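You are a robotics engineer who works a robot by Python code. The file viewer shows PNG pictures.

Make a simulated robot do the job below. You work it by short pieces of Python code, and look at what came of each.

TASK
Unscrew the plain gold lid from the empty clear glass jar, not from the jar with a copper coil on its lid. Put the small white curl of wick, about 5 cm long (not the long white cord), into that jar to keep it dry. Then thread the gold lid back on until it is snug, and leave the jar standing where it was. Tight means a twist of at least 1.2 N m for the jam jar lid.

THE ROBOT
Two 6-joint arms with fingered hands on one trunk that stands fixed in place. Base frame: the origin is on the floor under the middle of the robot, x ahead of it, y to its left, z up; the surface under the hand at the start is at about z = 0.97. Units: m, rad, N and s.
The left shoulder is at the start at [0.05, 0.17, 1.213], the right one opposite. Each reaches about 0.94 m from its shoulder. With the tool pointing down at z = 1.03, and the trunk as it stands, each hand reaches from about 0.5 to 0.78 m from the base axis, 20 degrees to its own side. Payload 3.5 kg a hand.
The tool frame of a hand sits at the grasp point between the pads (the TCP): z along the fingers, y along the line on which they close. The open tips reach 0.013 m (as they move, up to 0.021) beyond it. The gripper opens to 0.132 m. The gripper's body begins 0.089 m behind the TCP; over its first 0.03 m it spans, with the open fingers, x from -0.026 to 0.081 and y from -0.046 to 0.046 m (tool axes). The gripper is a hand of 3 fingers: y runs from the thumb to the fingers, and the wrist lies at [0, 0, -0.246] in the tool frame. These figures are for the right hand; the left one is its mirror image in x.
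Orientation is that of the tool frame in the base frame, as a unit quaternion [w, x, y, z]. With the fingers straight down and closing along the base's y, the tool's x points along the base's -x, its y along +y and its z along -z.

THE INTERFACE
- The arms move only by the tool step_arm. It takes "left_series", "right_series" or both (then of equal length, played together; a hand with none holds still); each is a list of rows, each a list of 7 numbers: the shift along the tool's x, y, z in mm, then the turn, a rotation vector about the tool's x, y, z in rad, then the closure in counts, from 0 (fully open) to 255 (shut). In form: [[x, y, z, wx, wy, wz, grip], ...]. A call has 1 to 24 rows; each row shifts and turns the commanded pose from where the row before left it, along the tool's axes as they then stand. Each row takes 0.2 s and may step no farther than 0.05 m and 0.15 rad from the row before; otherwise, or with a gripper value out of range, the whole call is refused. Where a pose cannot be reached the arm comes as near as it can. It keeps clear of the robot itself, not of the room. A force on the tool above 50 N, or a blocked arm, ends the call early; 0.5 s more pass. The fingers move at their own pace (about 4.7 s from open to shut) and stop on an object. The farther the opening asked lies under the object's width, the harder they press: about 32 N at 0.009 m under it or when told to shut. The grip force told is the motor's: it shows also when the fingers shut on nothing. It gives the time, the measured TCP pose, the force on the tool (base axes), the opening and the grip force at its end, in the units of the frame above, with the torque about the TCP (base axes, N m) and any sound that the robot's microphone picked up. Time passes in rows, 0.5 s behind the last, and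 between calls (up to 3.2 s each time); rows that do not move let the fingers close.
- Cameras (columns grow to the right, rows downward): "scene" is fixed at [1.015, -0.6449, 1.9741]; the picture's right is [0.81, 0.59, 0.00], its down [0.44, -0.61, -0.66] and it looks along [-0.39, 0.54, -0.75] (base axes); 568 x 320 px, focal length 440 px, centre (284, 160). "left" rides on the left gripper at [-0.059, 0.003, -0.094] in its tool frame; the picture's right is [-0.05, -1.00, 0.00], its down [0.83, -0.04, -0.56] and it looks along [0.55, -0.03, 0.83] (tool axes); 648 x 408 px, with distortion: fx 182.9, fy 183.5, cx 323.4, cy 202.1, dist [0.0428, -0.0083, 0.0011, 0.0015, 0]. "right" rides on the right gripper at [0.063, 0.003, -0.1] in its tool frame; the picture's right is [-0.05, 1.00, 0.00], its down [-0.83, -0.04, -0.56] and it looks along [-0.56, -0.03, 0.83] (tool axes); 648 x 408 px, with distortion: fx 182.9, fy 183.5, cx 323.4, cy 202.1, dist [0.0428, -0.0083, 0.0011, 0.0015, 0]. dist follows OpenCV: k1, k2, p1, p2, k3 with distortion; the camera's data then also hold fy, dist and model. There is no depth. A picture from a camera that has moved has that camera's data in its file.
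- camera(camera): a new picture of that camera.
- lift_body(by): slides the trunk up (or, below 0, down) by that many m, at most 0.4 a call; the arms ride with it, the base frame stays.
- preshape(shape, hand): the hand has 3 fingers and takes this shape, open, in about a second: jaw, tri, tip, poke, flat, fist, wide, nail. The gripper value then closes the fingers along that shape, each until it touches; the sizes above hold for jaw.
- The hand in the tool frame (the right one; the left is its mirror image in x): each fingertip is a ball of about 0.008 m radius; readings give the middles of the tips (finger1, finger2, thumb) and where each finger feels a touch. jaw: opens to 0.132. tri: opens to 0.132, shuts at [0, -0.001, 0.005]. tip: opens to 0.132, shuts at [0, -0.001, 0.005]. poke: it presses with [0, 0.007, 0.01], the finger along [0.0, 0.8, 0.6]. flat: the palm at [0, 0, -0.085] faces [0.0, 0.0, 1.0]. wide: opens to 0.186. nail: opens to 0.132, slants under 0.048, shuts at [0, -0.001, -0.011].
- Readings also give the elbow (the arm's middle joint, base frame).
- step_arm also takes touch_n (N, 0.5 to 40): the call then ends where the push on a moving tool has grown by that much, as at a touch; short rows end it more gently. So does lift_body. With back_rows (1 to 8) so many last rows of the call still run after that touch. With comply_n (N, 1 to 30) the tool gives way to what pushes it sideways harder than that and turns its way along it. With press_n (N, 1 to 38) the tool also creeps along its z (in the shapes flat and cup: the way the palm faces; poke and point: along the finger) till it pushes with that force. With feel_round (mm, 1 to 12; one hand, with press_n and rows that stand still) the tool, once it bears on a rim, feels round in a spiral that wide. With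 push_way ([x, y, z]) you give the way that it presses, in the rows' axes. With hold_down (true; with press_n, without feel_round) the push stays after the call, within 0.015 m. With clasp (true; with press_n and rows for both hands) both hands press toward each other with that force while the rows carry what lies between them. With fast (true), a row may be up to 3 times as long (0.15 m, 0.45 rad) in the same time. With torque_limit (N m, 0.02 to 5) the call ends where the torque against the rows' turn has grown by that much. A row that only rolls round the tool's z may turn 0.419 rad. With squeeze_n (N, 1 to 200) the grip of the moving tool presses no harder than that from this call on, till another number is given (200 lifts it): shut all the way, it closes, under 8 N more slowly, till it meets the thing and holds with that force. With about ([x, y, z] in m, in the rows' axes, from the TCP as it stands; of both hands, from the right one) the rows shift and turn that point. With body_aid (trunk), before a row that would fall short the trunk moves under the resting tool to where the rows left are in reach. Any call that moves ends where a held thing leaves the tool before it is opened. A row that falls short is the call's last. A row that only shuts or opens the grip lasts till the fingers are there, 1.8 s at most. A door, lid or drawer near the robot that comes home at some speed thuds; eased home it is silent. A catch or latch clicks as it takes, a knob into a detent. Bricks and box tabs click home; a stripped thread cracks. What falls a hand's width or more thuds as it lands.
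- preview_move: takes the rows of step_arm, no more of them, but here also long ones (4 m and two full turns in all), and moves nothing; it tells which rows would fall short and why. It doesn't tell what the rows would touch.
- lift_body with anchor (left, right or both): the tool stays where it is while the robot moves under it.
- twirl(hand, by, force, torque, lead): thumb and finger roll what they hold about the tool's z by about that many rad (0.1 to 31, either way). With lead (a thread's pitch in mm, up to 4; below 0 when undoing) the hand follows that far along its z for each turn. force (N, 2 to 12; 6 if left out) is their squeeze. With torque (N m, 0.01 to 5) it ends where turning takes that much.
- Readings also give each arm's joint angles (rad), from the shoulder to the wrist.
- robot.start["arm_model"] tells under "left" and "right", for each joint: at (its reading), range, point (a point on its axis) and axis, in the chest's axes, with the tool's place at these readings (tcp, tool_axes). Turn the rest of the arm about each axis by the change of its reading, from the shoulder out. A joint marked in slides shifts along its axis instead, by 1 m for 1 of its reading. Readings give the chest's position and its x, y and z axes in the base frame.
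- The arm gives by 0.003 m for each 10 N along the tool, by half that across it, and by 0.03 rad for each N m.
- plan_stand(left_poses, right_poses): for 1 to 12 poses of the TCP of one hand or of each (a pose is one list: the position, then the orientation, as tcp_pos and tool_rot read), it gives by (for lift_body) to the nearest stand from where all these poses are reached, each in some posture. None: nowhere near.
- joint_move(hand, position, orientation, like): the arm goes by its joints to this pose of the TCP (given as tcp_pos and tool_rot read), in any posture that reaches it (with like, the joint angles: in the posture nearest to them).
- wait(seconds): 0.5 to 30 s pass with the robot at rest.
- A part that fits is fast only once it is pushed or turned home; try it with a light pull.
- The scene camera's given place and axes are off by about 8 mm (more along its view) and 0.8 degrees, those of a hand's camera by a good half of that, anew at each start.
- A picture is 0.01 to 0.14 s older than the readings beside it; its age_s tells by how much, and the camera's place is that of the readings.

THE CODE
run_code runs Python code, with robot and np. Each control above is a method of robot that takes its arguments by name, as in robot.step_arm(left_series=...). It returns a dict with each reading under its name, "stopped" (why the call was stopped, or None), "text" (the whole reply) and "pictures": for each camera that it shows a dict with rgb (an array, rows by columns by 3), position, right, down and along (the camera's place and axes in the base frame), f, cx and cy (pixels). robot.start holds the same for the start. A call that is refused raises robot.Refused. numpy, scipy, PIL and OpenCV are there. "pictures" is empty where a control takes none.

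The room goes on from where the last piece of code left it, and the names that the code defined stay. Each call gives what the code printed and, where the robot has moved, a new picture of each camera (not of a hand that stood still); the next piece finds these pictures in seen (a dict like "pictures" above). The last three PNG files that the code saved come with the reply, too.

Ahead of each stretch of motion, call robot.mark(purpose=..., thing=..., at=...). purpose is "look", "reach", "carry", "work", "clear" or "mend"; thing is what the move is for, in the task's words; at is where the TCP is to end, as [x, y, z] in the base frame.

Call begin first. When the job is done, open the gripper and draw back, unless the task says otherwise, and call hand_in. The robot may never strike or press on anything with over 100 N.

Request:
begin()

```text
The code runs in /workdir/runs/start0.
time: 0.0
left_tcp_pos: [0.6115, 0.2332, 1.2321]
left_tool_rot: [0.0, 0.0, 1.0, 0.0]
left_contact_force: [0.5, -0.1, -0.1]
left_wrist_torque: [0.03, 0.0, -0.04]
left_gripper_width: 0.1321
left_gripper_force: 0.1
left_shape: jaw
left_fingertips: [[-0.0121, 0.0738, 0.0042], [0.0124, 0.0743, 0.0049], [-0.0003, -0.0753, 0.0043]]
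left_joint angles: [0.113, 2.012, 0.0, 0.204, 0.0, -2.011, 1.457]
left_elbow: [0.5221, 0.2211, 1.4363]
right_tcp_pos: [0.6311, -0.2619, 1.2326]
right_tool_rot: [-0.001, 0.0, 1.0, 0.0]
right_contact_force: [0.9, -0.1, 0.8]
right_wrist_torque: [-0.03, -0.01, -0.03]
right_gripper_width: 0.1319
right_gripper_force: 0.0
right_shape: jaw
right_fingertips: [[0.0127, 0.0738, 0.0055], [-0.012, 0.0741, 0.0043], [0.0005, -0.0751, 0.0041]]
right_joint angles: [0.159, 1.998, 0.0, 0.225, 0.0, -1.998, -1.73]
right_elbow: [0.5414, -0.2473, 1.4392]
trunk travel left (down, up): [-0.698, 0.012]
chest position: [0.0013, 0.0003, 1.2127]
chest axes: [[1.0, 0.0, -0.0011], [0.0, 1.0, 0.0], [0.0011, 0.0, 1.0]]
at 0 s; pictures: scene, right, left
```

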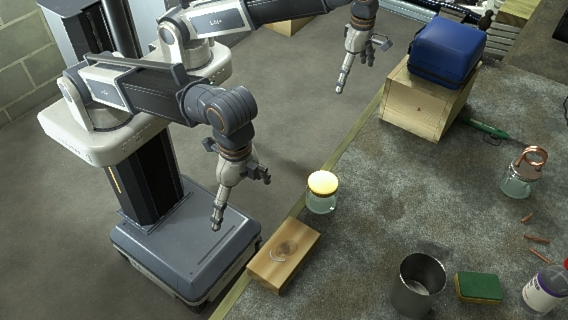

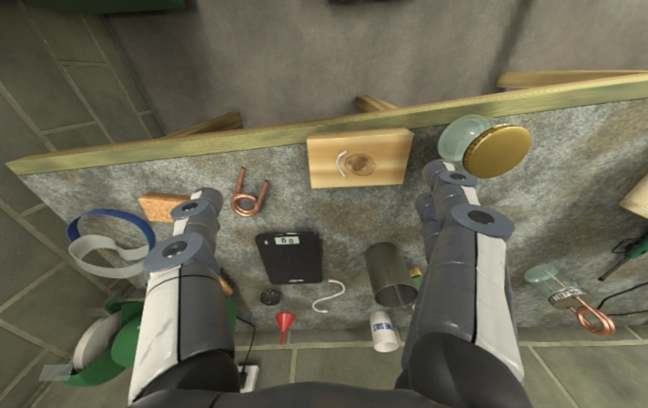

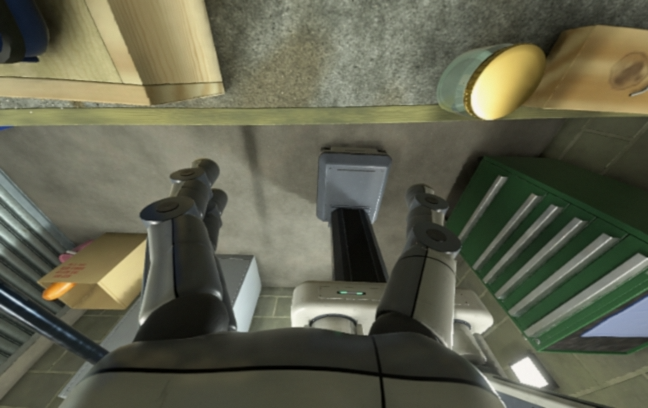

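```python
import cv2, json
from PIL import Image
S=robot.start
print(S.keys())
for k,v in S['pictures'].items():
    print(k,{a:(b if a!='rgb' else b.shape) for a,b in v.items()})
print(json.dumps(S['arm_model'],default=lambda o:np.asarray(o).tolist()))
def up(img,box,s,name):
    x0,y0,x1,y1=box
    c=np.asarray(img)[y0:y1,x0:x1]
    c=cv2.resize(c,None,fx=s,fy=s,interpolation=cv2.INTER_CUBIC)
    Image.fromarray(c).save(name)
P=S['pictures']
up(P['scene']['rgb'],(0,0,568,320),3,'a.png')
up(P['right']['rgb'],(290,90,560,220),6,'b.png')
up(P['left']['rgb'],(410,0,648,140),6,'c.png')
```

```text
dict_keys(['stopped', 'text', 'time', 'left_tcp_pos', 'left_tool_rot', 'left_contact_force', 'left_wrist_torque', 'left_gripper_width', 'left_gripper_force', 'left_shape', 'left_fingertips', 'left_joint angles', 'left_elbow', 'right_tcp_pos', 'right_tool_rot', 'right_contact_force', 'right_wrist_torque', 'right_gripper_width', 'right_gripper_force', 'right_shape', 'right_fingertips', 'right_joint angles', 'right_elbow', 'trunk travel left (down, up)', 'chest position', 'chest axes', 'pictures', 'arm_model'])
scene {'position': array([ 1.015 , -0.6449,  1.9741]), 'right': array([0.8082, 0.5889, 0.    ]), 'down': array([ 0.4412, -0.6055, -0.6624]), 'along': array([-0.3901,  0.5353, -0.7492]), 'f': 439.6, 'cx': 284.0, 'cy': 160.0, 'age_s': 0.092, 'rgb': (320, 568, 3)}
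right {'position': array([ 0.5678, -0.2606,  1.3322]), 'right': array([ 0.0531,  0.9985, -0.0013]), 'down': array([ 0.8312, -0.0435,  0.5542]), 'along': array([ 0.5534, -0.0306, -0.8323]), 'f': 182.9, 'cx': 323.4, 'cy': 202.1, 'fy': 183.5, 'dist': array([ 0.0428, -0.0083,  0.0011,  0.0015,  0.    ]), 'model': 'radial', 'age_s': 0.066, 'rgb': (408, 648, 3)}
left {'position': array([0.6713, 0.2357, 1.3264]), 'right': array([ 5.250e-02, -9.986e-01,  3.000e-04]), 'down': array([-0.8313, -0.0435,  0.5542]), 'along': array([-0.5533, -0.0292, -0.8324]), 'f': 182.9, 'cx': 323.4, 'cy': 202.1, 'fy': 183.5, 'dist': array([ 0.0428, -0.0083,  0.0011,  0.0015,  0.    ]), 'model': 'radial', 'age_s': 0.093, 'rgb': (408, 648, 3)}
{"left": {"at": [0.11292, 2.01254, 0.0, 0.20455, 0.0, -2.0101, 1.45787], "range": [[-1.8675, 1.8675], [0.66323, 2.40855], [0.0, 0.0], [0.0, 0.27925], [-2.86234, 2.86234], [-2.00713, 2.00713], [-3.00197, 3.00197]], "point": [[0.0488, 0.17, -0.1292], [0.0487, 0.17, 0.0008], [0.318, 0.2006, 0.1294], [0.5196, 0.2235, 0.2256], [0.5196, 0.2235, 0.2256], [0.6094, 0.2337, 0.2684], [0.6096, 0.2337, 0.2034]], "axis": [[-0.0011, 0.0, 1.0], [0.1126, -0.9936, 0.0002], [0.0, 0.0, 0.0], [0.8978, 0.1018, 0.4285], [-0.8978, -0.1018, -0.4285], [0.1127, -0.9936, 0.0001], [-0.0036, -0.0003, 1.0]], "slides": [false, false, false, true, false, false, false], "tcp": [0.6103, 0.2337, 0.0221], "tool_axes": [[-1.0, 0.0, -0.0036], [0.0, 1.0, 0.0003], [0.0036, 0.0003, -1.0]]}, "right": {"at": [0.15882, 1.99805, 0.0, 0.2255, -0.00017, -1.99788, -1.72962], "range": [[-1.8675, 1.8675], [0.66323, 2.40855], [0.0, 0.0], [0.0, 0.27925], [-2.86234, 2.86234], [-2.00713, 2.00713], [-3.00197, 3.00197]], "point": [[0.0488, -0.17, -0.1292], [0.0487, -0.17, 0.0008], [0.3182, -0.2131, 0.1254], [0.5386, -0.2485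, 0.2274], [0.5386, -0.2485, 0.2274], [0.6284, -0.2629, 0.2689], [0.6285, -0.2629, 0.2039]], "axis": [[0.0011, 0.0, -1.0], [-0.1582, -0.9874, -0.0001], [0.0, 0.0, 0.0], [0.8982, -0.1439, 0.4153], [0.8982, -0.1439, 0.4153], [-0.1582, -0.9874, 0.0], [0.0012, -0.0002, -1.0]], "slides": [false, false, false, true, false, false, false], "tcp": [0.6287, -0.2629, 0.0225], "tool_axes": [[-1.0, 0.0001, -0.0012], [0.0001, 1.0, -0.0002], [0.0012, -0.0002, -1.0]]}}
at 0 s; pictures: a.png, b.png, c.png
```

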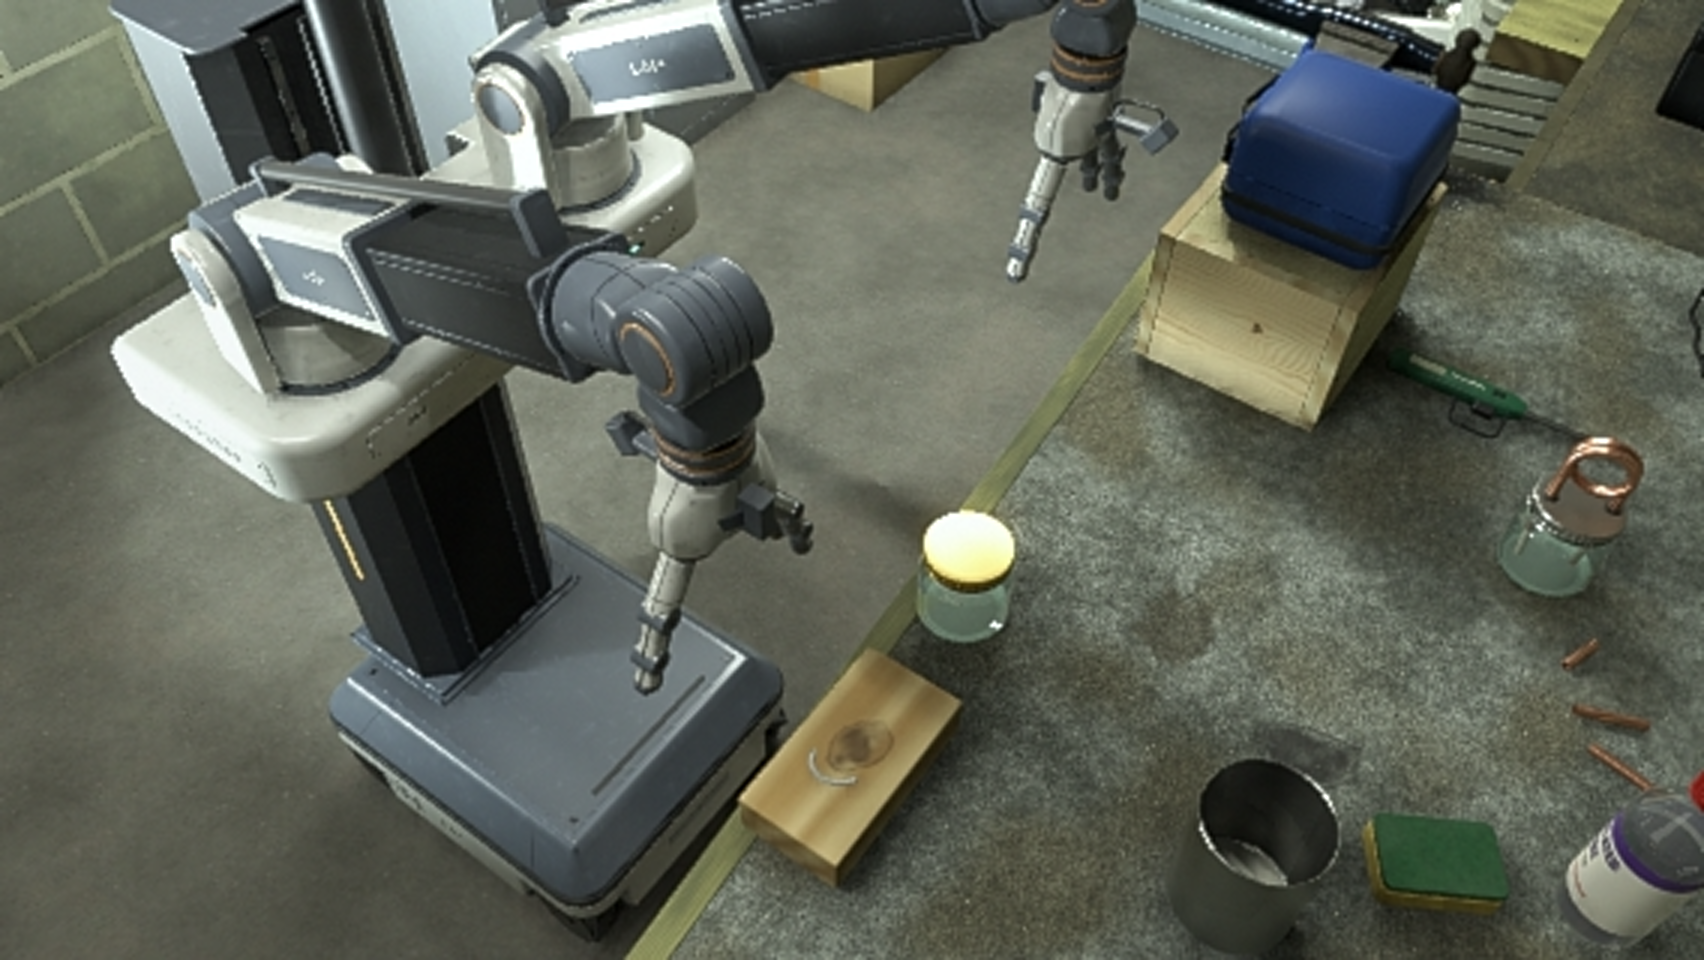

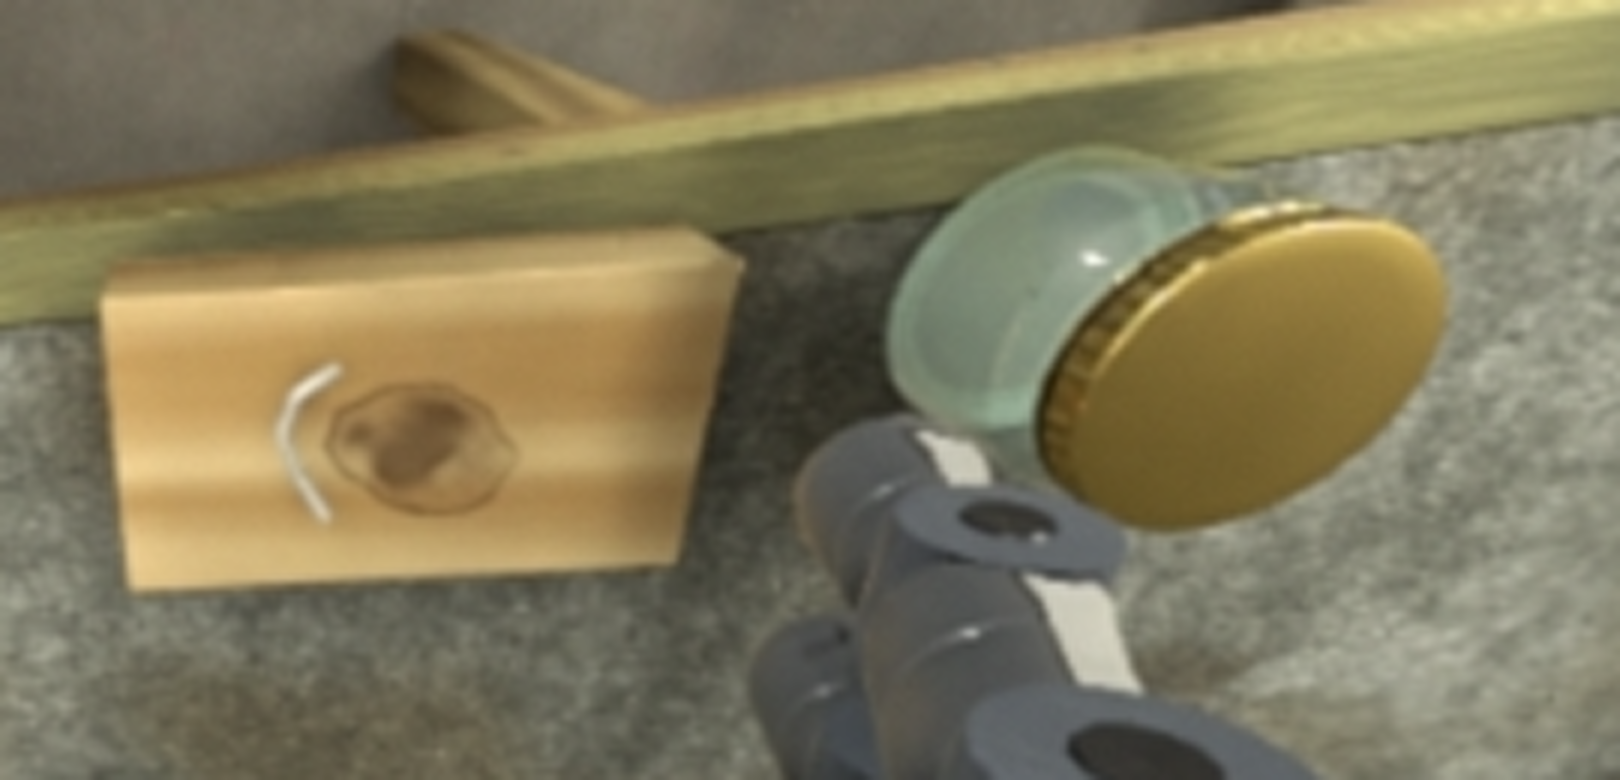

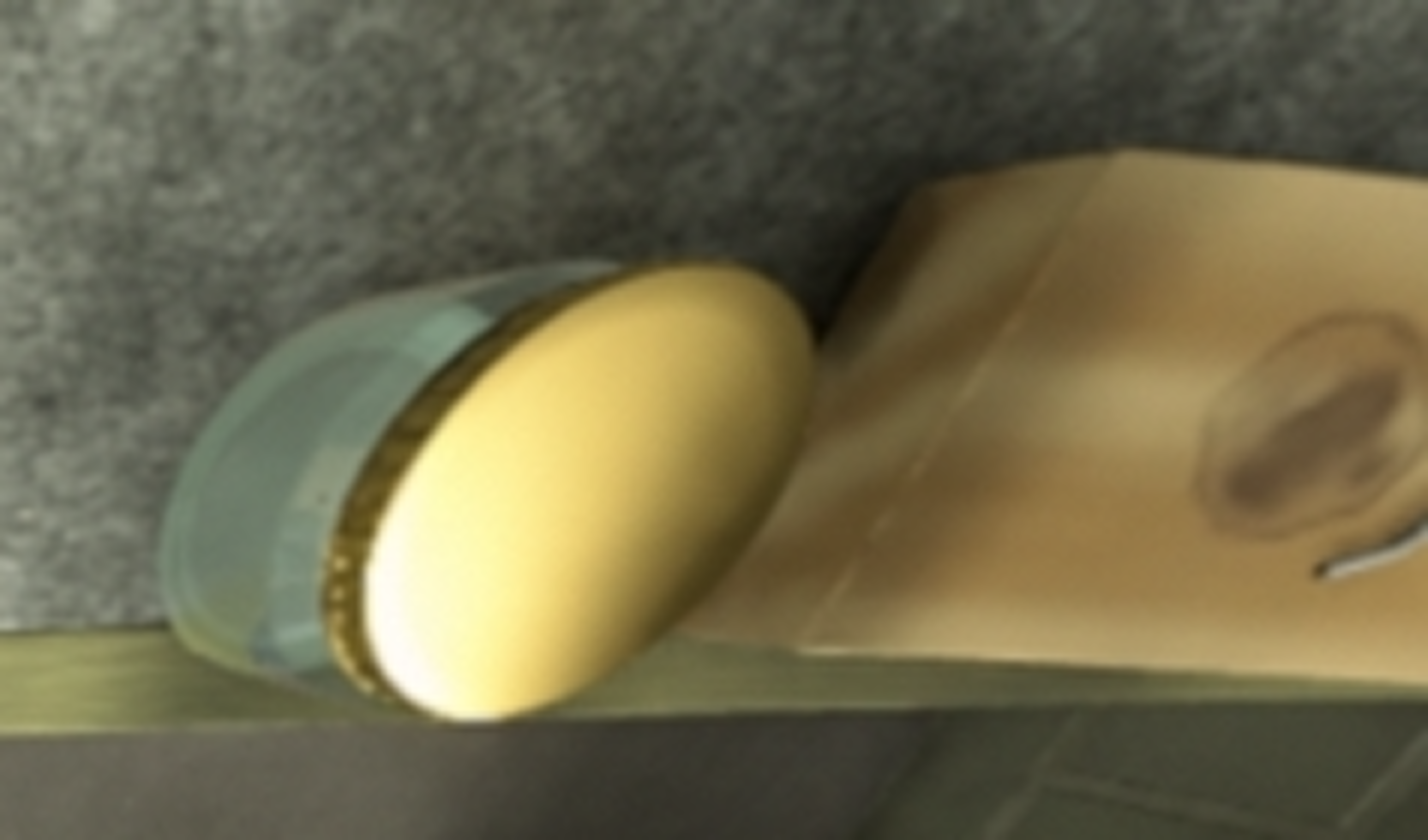

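```python
from scipy.spatial.transform import Rotation as Rot
from scipy.optimize import least_squares
np.set_printoptions(precision=4,suppress=True,linewidth=160)
def K(c): return np.array([[c['f'],0,c['cx']],[0,c.get('fy',c['f']),c['cy']],[0,0,1.]])
def Rc(c):
    M=np.array([c['right'],c['down'],c['along']],float)
    u,_,vt=np.linalg.svd(M); return u@vt
def ray(c,uv):
    p=cv2.undistortPointsIter(np.array([[uv]],float),K(c),np.asarray(c.get('dist',np.zeros(5)),float),None,None,(3,100,1e-9))[0,0]
    d=Rc(c).T@np.array([p[0],p[1],1]); return np.array(c['position'],float),d/np.linalg.norm(d)
def proj(c,X):
    X=np.atleast_2d(np.array(X,float))
    Y=(X-c['position'])@Rc(c).T
    p,_=cv2.projectPoints(Y,np.zeros(3),np.zeros(3),K(c),np.asarray(c.get('dist',np.zeros(5)),float))
    return p[:,0]
def onz(c,uv,z):
    o,d=ray(c,uv); return o+d*(z-o[2])/d[2]
def tri(obs):
    A=np.zeros((3,3));b=np.zeros(3);rs=[ray(c,uv) for c,uv in obs]
    for o,d in rs:
        M=np.eye(3)-np.outer(d,d);A+=M;b+=M@o
    X=np.linalg.solve(A,b)
    return X,[round(float(np.linalg.norm(np.cross(X-o,d))),4) for o,d in rs]
def px(x,y,box,s): return ((x+.5)/s-.5+box[0],(y+.5)/s-.5+box[1])
sc=lambda x,y:px(x,y,(0,0),3); rr=lambda x,y:px(x,y,(290,90),6); ll=lambda x,y:px(x,y,(410,0),6)
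try:
    ray(P['scene'],(1,1))
except Exception as e:
    print(e)
    def ray(c,uv):
        D=np.asarray(c.get('dist',np.zeros(5)),float);k=K(c)
        f=lambda p:cv2.projectPoints(np.array([[p[0],p[1],1.]]),np.zeros(3),np.zeros(3),k,D)[0][0,0]-np.array(uv)
        p=least_squares(f,[(uv[0]-k[0,2])/k[0,0],(uv[1]-k[1,2])/k[1,1]]).x
        d=Rc(c).T@np.array([p[0],p[1],1]); return np.array(c['position'],float),d/np.linalg.norm(d)
print('lid',tri([(P['scene'],sc(968,547)),(P['right'],rr(1255,372)),(P['left'],ll(590,490))]))
print('block near-left top',tri([(P['scene'],sc(870,648)),(P['right'],rr(743,262)),(P['left'],ll(803,650))]))
print('block far-left top',tri([(P['scene'],sc(962,703)),(P['right'],rr(677,562)),(P['left'],ll(1120,152))]))
print('block near-right top',tri([(P['scene'],sc(740,798)),(P['right'],rr(102,298))]))
print('block far-right top',tri([(P['scene'],sc(836,866)),(P['right'],rr(130,590))]))
print('wick near end',tri([(P['scene'],sc(815,749)),(P['right'],rr(338,369)),(P['left'],ll(1322,572))]))
print('wick far end',tri([(P['scene'],sc(855,781)),(P['right'],rr(326,520))]))
print('knot',tri([(P['scene'],sc(860,744)),(P['right'],rr(420,447)),(P['left'],ll(1315,425))]))
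# rim of lid top
obs={'right':[rr(*p) for p in [(1447,300),(1420,240),(1350,215),(1260,235),(1180,290),(1110,370),(1075,450),(1170,532),(1260,505),(1350,445),(1420,370)]],
'left':[ll(*p) for p in [(815,360),(780,290),(700,265),(600,300),(500,385),(420,480),(368,590),(400,690),(480,718),(580,690),(680,615),(770,490)]],
'scene':[sc(*p) for p in [(923,548),(968,511),(1014,548),(968,583),(936,522),(1001,522),(936,573),(1001,573)]]}
def fitc(obs,cams,x0):
    def f(x):
        return np.concatenate([[np.linalg.norm(onz(cams[k],uv,x[2])[:2]-x[:2])-x[3] for uv in v] for k,v in obs.items()])
    r=least_squares(f,x0); return r.x,r.fun
print(fitc(obs,P,[.6,0,1.06,.04]))
print(fitc({k:obs[k] for k in ('left','right')},P,[.6,0,1.06,.04]))
for z in (.96,.97,.98):
  print(z,'edge',onz(P['right'],rr(800,100),z),onz(P['left'],ll(200,728),z),onz(P['scene'],sc(1060,385),z))
  print('box corner',onz(P['left'],(224,94),z),onz(P['scene'],sc(1138,350),z),onz(P['scene'],sc(1312,430),z))
```

```text
lid (array([0.6734, 0.0064, 1.0505]), [0.0095, 0.0072, 0.0046])
block near-left top (array([ 0.6465, -0.1067,  1.0044]), [0.0083, 0.0091, 0.0047])
block far-left top (array([ 0.7412, -0.1068,  1.005 ]), [0.0071, 0.0096, 0.0057])
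block near-right top (array([ 0.6469, -0.2921,  1.0284]), [0.0005, 0.0005])
block far-right top (array([ 0.7402, -0.2923,  1.0232]), [0.0016, 0.0016])
wick near end (array([ 0.669 , -0.2186,  1.0078]), [0.0086, 0.0106, 0.0069])
wick far end (array([ 0.7133, -0.2305,  1.0345]), [0.0017, 0.0017])
knot (array([ 0.6963, -0.1921,  1.0058]), [0.0093, 0.0104, 0.0069])
(array([0.6725, 0.0074, 1.0503, 0.0388]), array([-0.0088, -0.0097, -0.0064, -0.0021,  0.0003,  0.0047,  0.0108,  0.0113,  0.0046, -0.0029, -0.0069, -0.0019, -0.001 ,  0.0001, -0.0003, -0.0021, -0.0008,
        0.002 ,  0.0006, -0.0006, -0.0025, -0.005 , -0.0059,  0.0065,  0.0124, -0.0012, -0.0068,  0.0108,  0.0081,  0.001 , -0.0081]))
(array([0.6766, 0.0053, 1.0466, 0.0383]), array([-0.0028, -0.0034, -0.0031, -0.0034, -0.0042, -0.0012,  0.0037,  0.0047,  0.0046,  0.0027, -0.0008, -0.0043, -0.0016, -0.0035, -0.0029, -0.0018, -0.0021,
        0.0002,  0.0057,  0.0089,  0.0048,  0.0004, -0.0008]))
0.96 edge [ 0.6198 -0.0863  0.96  ] [0.6166 0.0145 0.96  ] [0.5877 0.327  0.96  ]
box corner [0.6392 0.4037 0.96  ] [0.6303 0.4276 0.96  ] [0.8386 0.4254 0.96  ]
0.97 edge [ 0.6184 -0.091   0.97  ] [0.6181 0.0206 0.97  ] [0.5919 0.3175 0.97  ]
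box corner [0.6401 0.3991 0.97  ] [0.6341 0.417  0.97  ] [0.8403 0.4149 0.97  ]
0.98 edge [ 0.617  -0.0957  0.98  ] [0.6196 0.0266 0.98  ] [0.5961 0.3079 0.98  ]
box corner [0.641  0.3945 0.98  ] [0.6379 0.4064 0.98  ] [0.8421 0.4043 0.98  ]
at 0 s; pictures: none, as the robot has not moved
```

```python
def snap(name,n=4):
    cs=[]
    for i in range(n):
        r=robot.camera(camera=name); cs.append(r['pictures'][name])
    c=dict(cs[-1]); c['rgb']=np.mean([x['rgb'].astype(float) for x in cs],0).round().astype(np.uint8)
    return c
P0={k:snap(k) for k in ('scene','left','right')}
for k in P0: print(k,P0[k]['position'],P0[k]['along'])
def grid(img,box,s,name,step=10,pts=None,lines=None):
    x0,y0,x1,y1=box
    c=cv2.resize(np.asarray(img)[y0:y1,x0:x1],None,fx=s,fy=s,interpolation=cv2.INTER_CUBIC).copy()
    T=lambda u,v:(int(round((u-x0+.5)*s-.5)),int(round((v-y0+.5)*s-.5)))
    if step:
      for u in range((x0+step-1)//step*step,x1,step):
        a=T(u,y0); cv2.line(c,(a[0],0),(a[0],8),(255,255,0),1); cv2.putText(c,str(u),(a[0]-12,20),0,.38,(255,255,0),1)
      for v in range((y0+step-1)//step*step,y1,step):
        a=T(x0,v); cv2.line(c,(0,a[1]),(8,a[1]),(255,255,0),1); cv2.putText(c,str(v),(10,a[1]+4),0,.38,(255,255,0),1)
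    if pts is not None:
        for p in pts: cv2.circle(c,T(*p),2,(255,0,0),-1)
    if lines is not None:
        for L in lines: cv2.polylines(c,[np.array([T(*p) for p in L],np.int32)],False,(255,0,255),1,cv2.LINE_AA)
    Image.fromarray(c).save(name)
def Rq(q): return Rot.from_quat([q[1],q[2],q[3],q[0]]).as_matrix()
def tips(r,h): return np.array(r[h+'_tcp_pos'])+np.array(r[h+'_fingertips'])@Rq(r[h+'_tool_rot']).T
tp=np.vstack([tips(S,'left'),tips(S,'right')])
grid(P0['scene']['rgb'],(190,140,370,310),8,'a.png',pts=proj(P0['scene'],tp))
grid(P0['scene']['rgb'],(320,20,568,210),6,'b.png',pts=proj(P0['scene'],tp))
grid(P0['right']['rgb'],(170,100,648,360),4,'c.png',step=20,pts=proj(P0['right'],tp[3:]))
```

```text
scene [ 1.015  -0.6449  1.9741] [-0.3901  0.5353 -0.7492]
left [0.6713 0.2357 1.3264] [-0.5533 -0.0292 -0.8324]
right [ 0.5678 -0.2606  1.3322] [ 0.5534 -0.0306 -0.8323]
at 0 s; pictures: a.png, b.png, c.png
```

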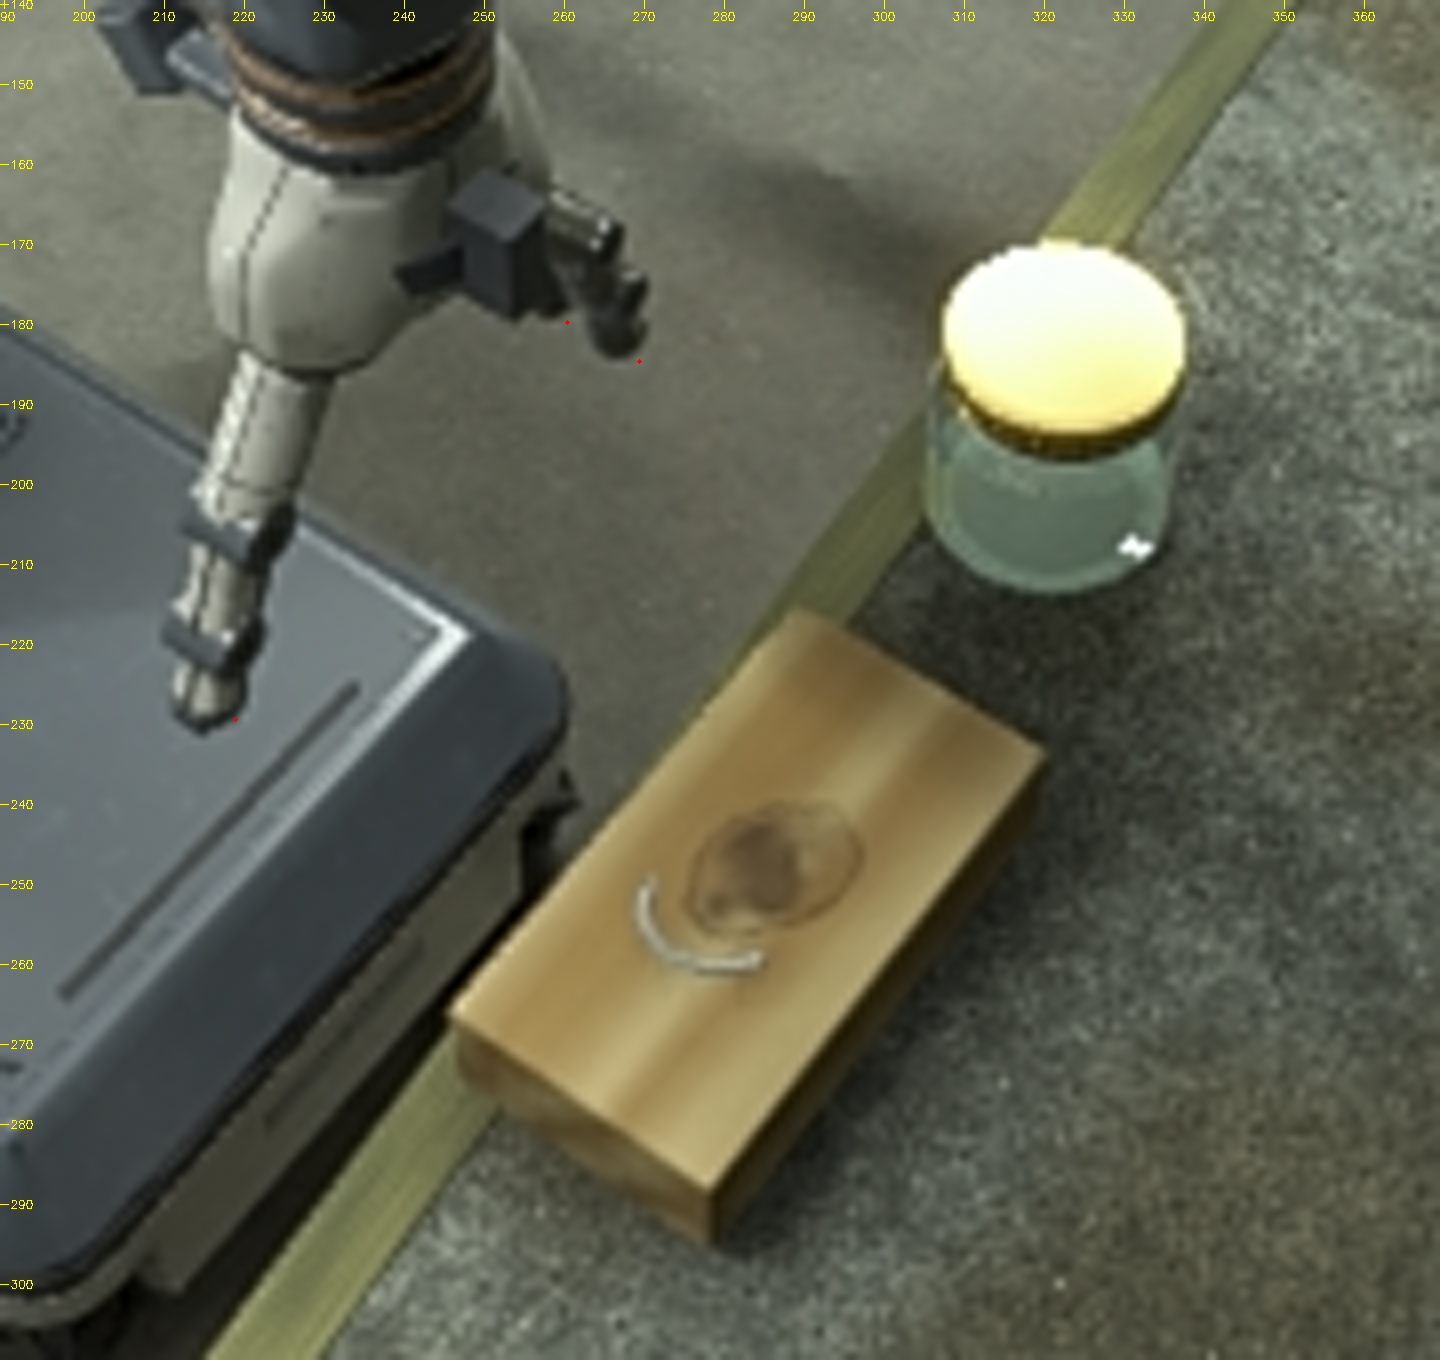

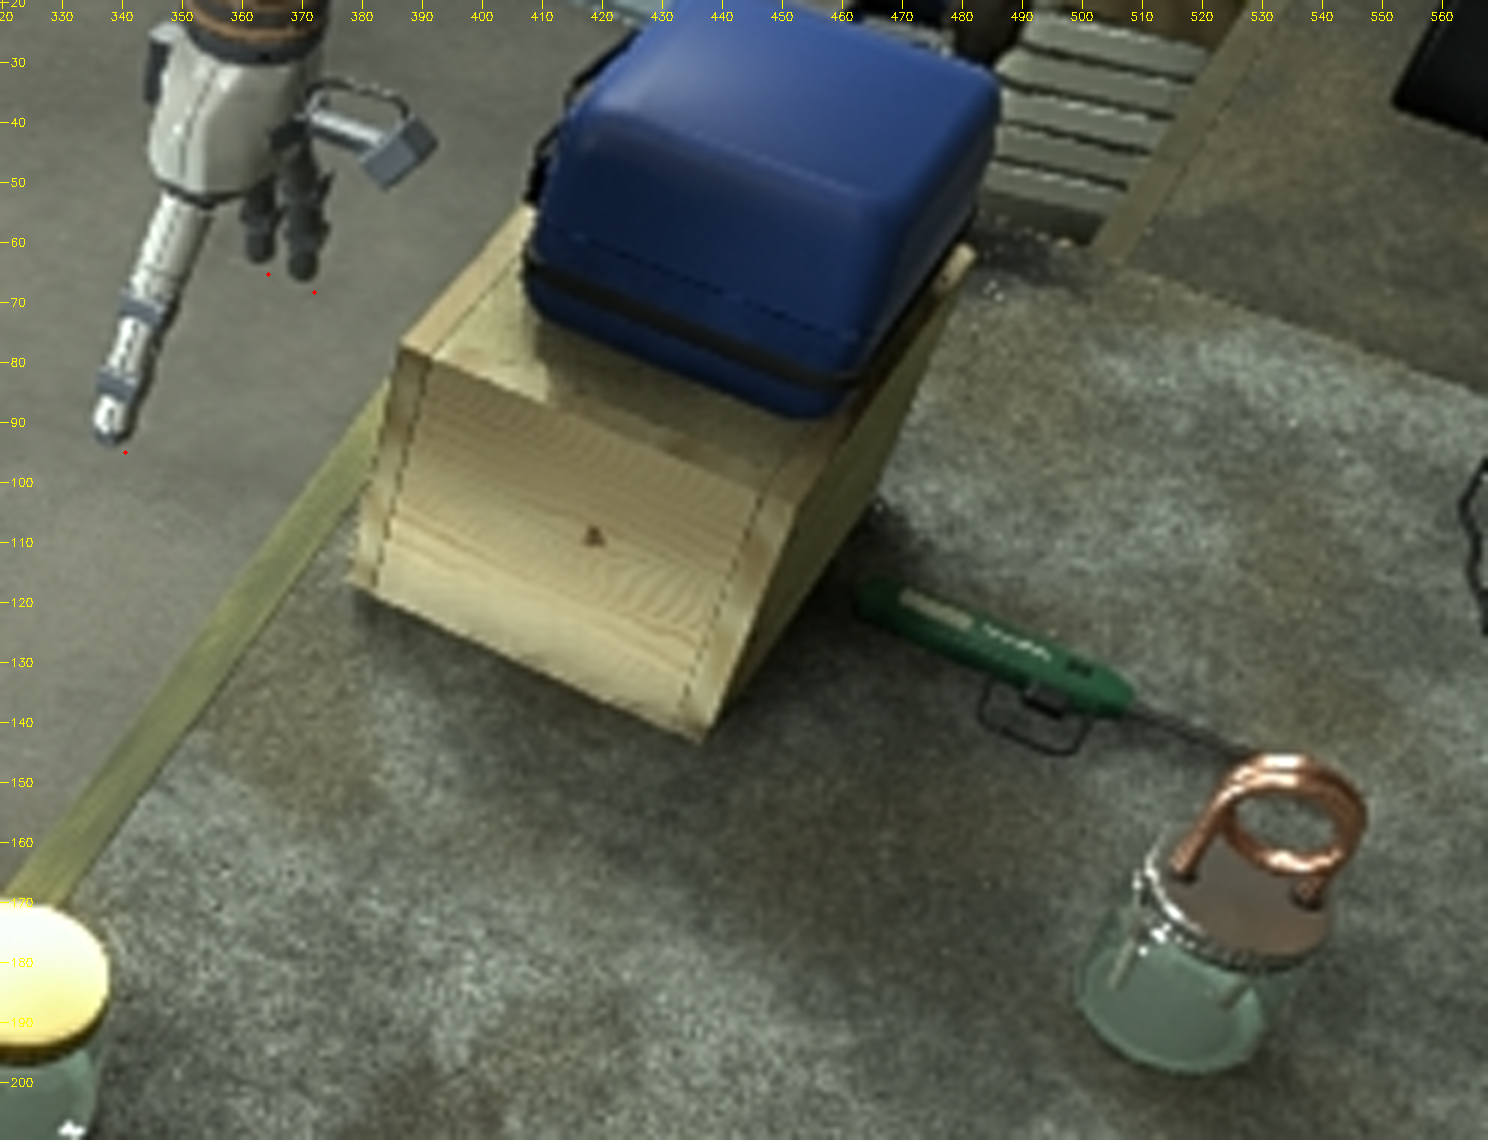

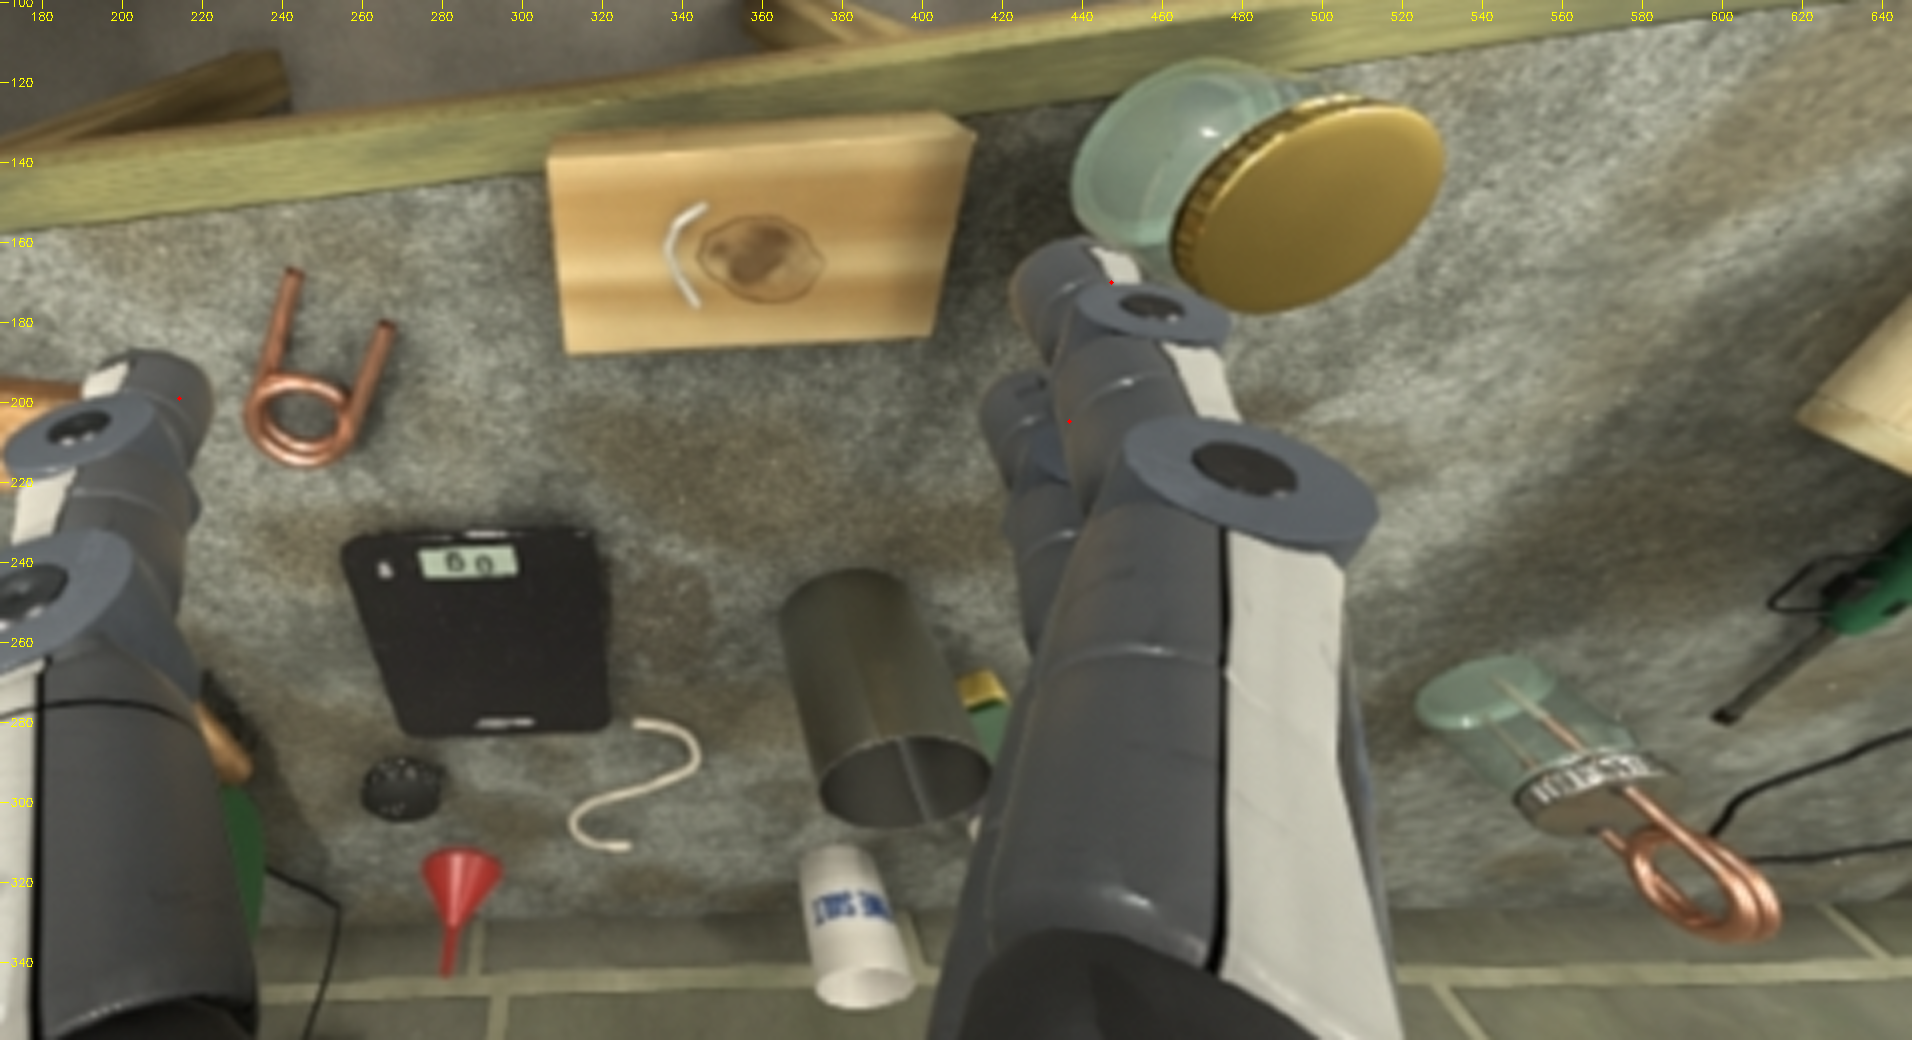

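```python
def two(img,b1,b2,s,name,pts=None):
    grid(img,b1,s,'/tmp/t1.bmp',pts=pts);grid(img,b2,s,'/tmp/t2.bmp',pts=pts)
    Image.fromarray(np.hstack([np.array(Image.open('/tmp/t1.bmp')),np.array(Image.open('/tmp/t2.bmp'))])).save(name)
gam=lambda im,g=.7:(255*(im/255.)**g).astype(np.uint8)
two(P0['right']['rgb'],(170,150,240,230),(400,150,470,230),10,'a.png',proj(P0['right'],tp[3:]))
two(gam(P0['left']['rgb']),(170,150,240,230),(390,150,460,230),10,'b.png',proj(P0['left'],tp[:3]))
grid(P0['left']['rgb'],(0,0,648,240),3,'c.png',step=20)
```

```text
at 0 s; pictures: a.png, b.png, c.png
```

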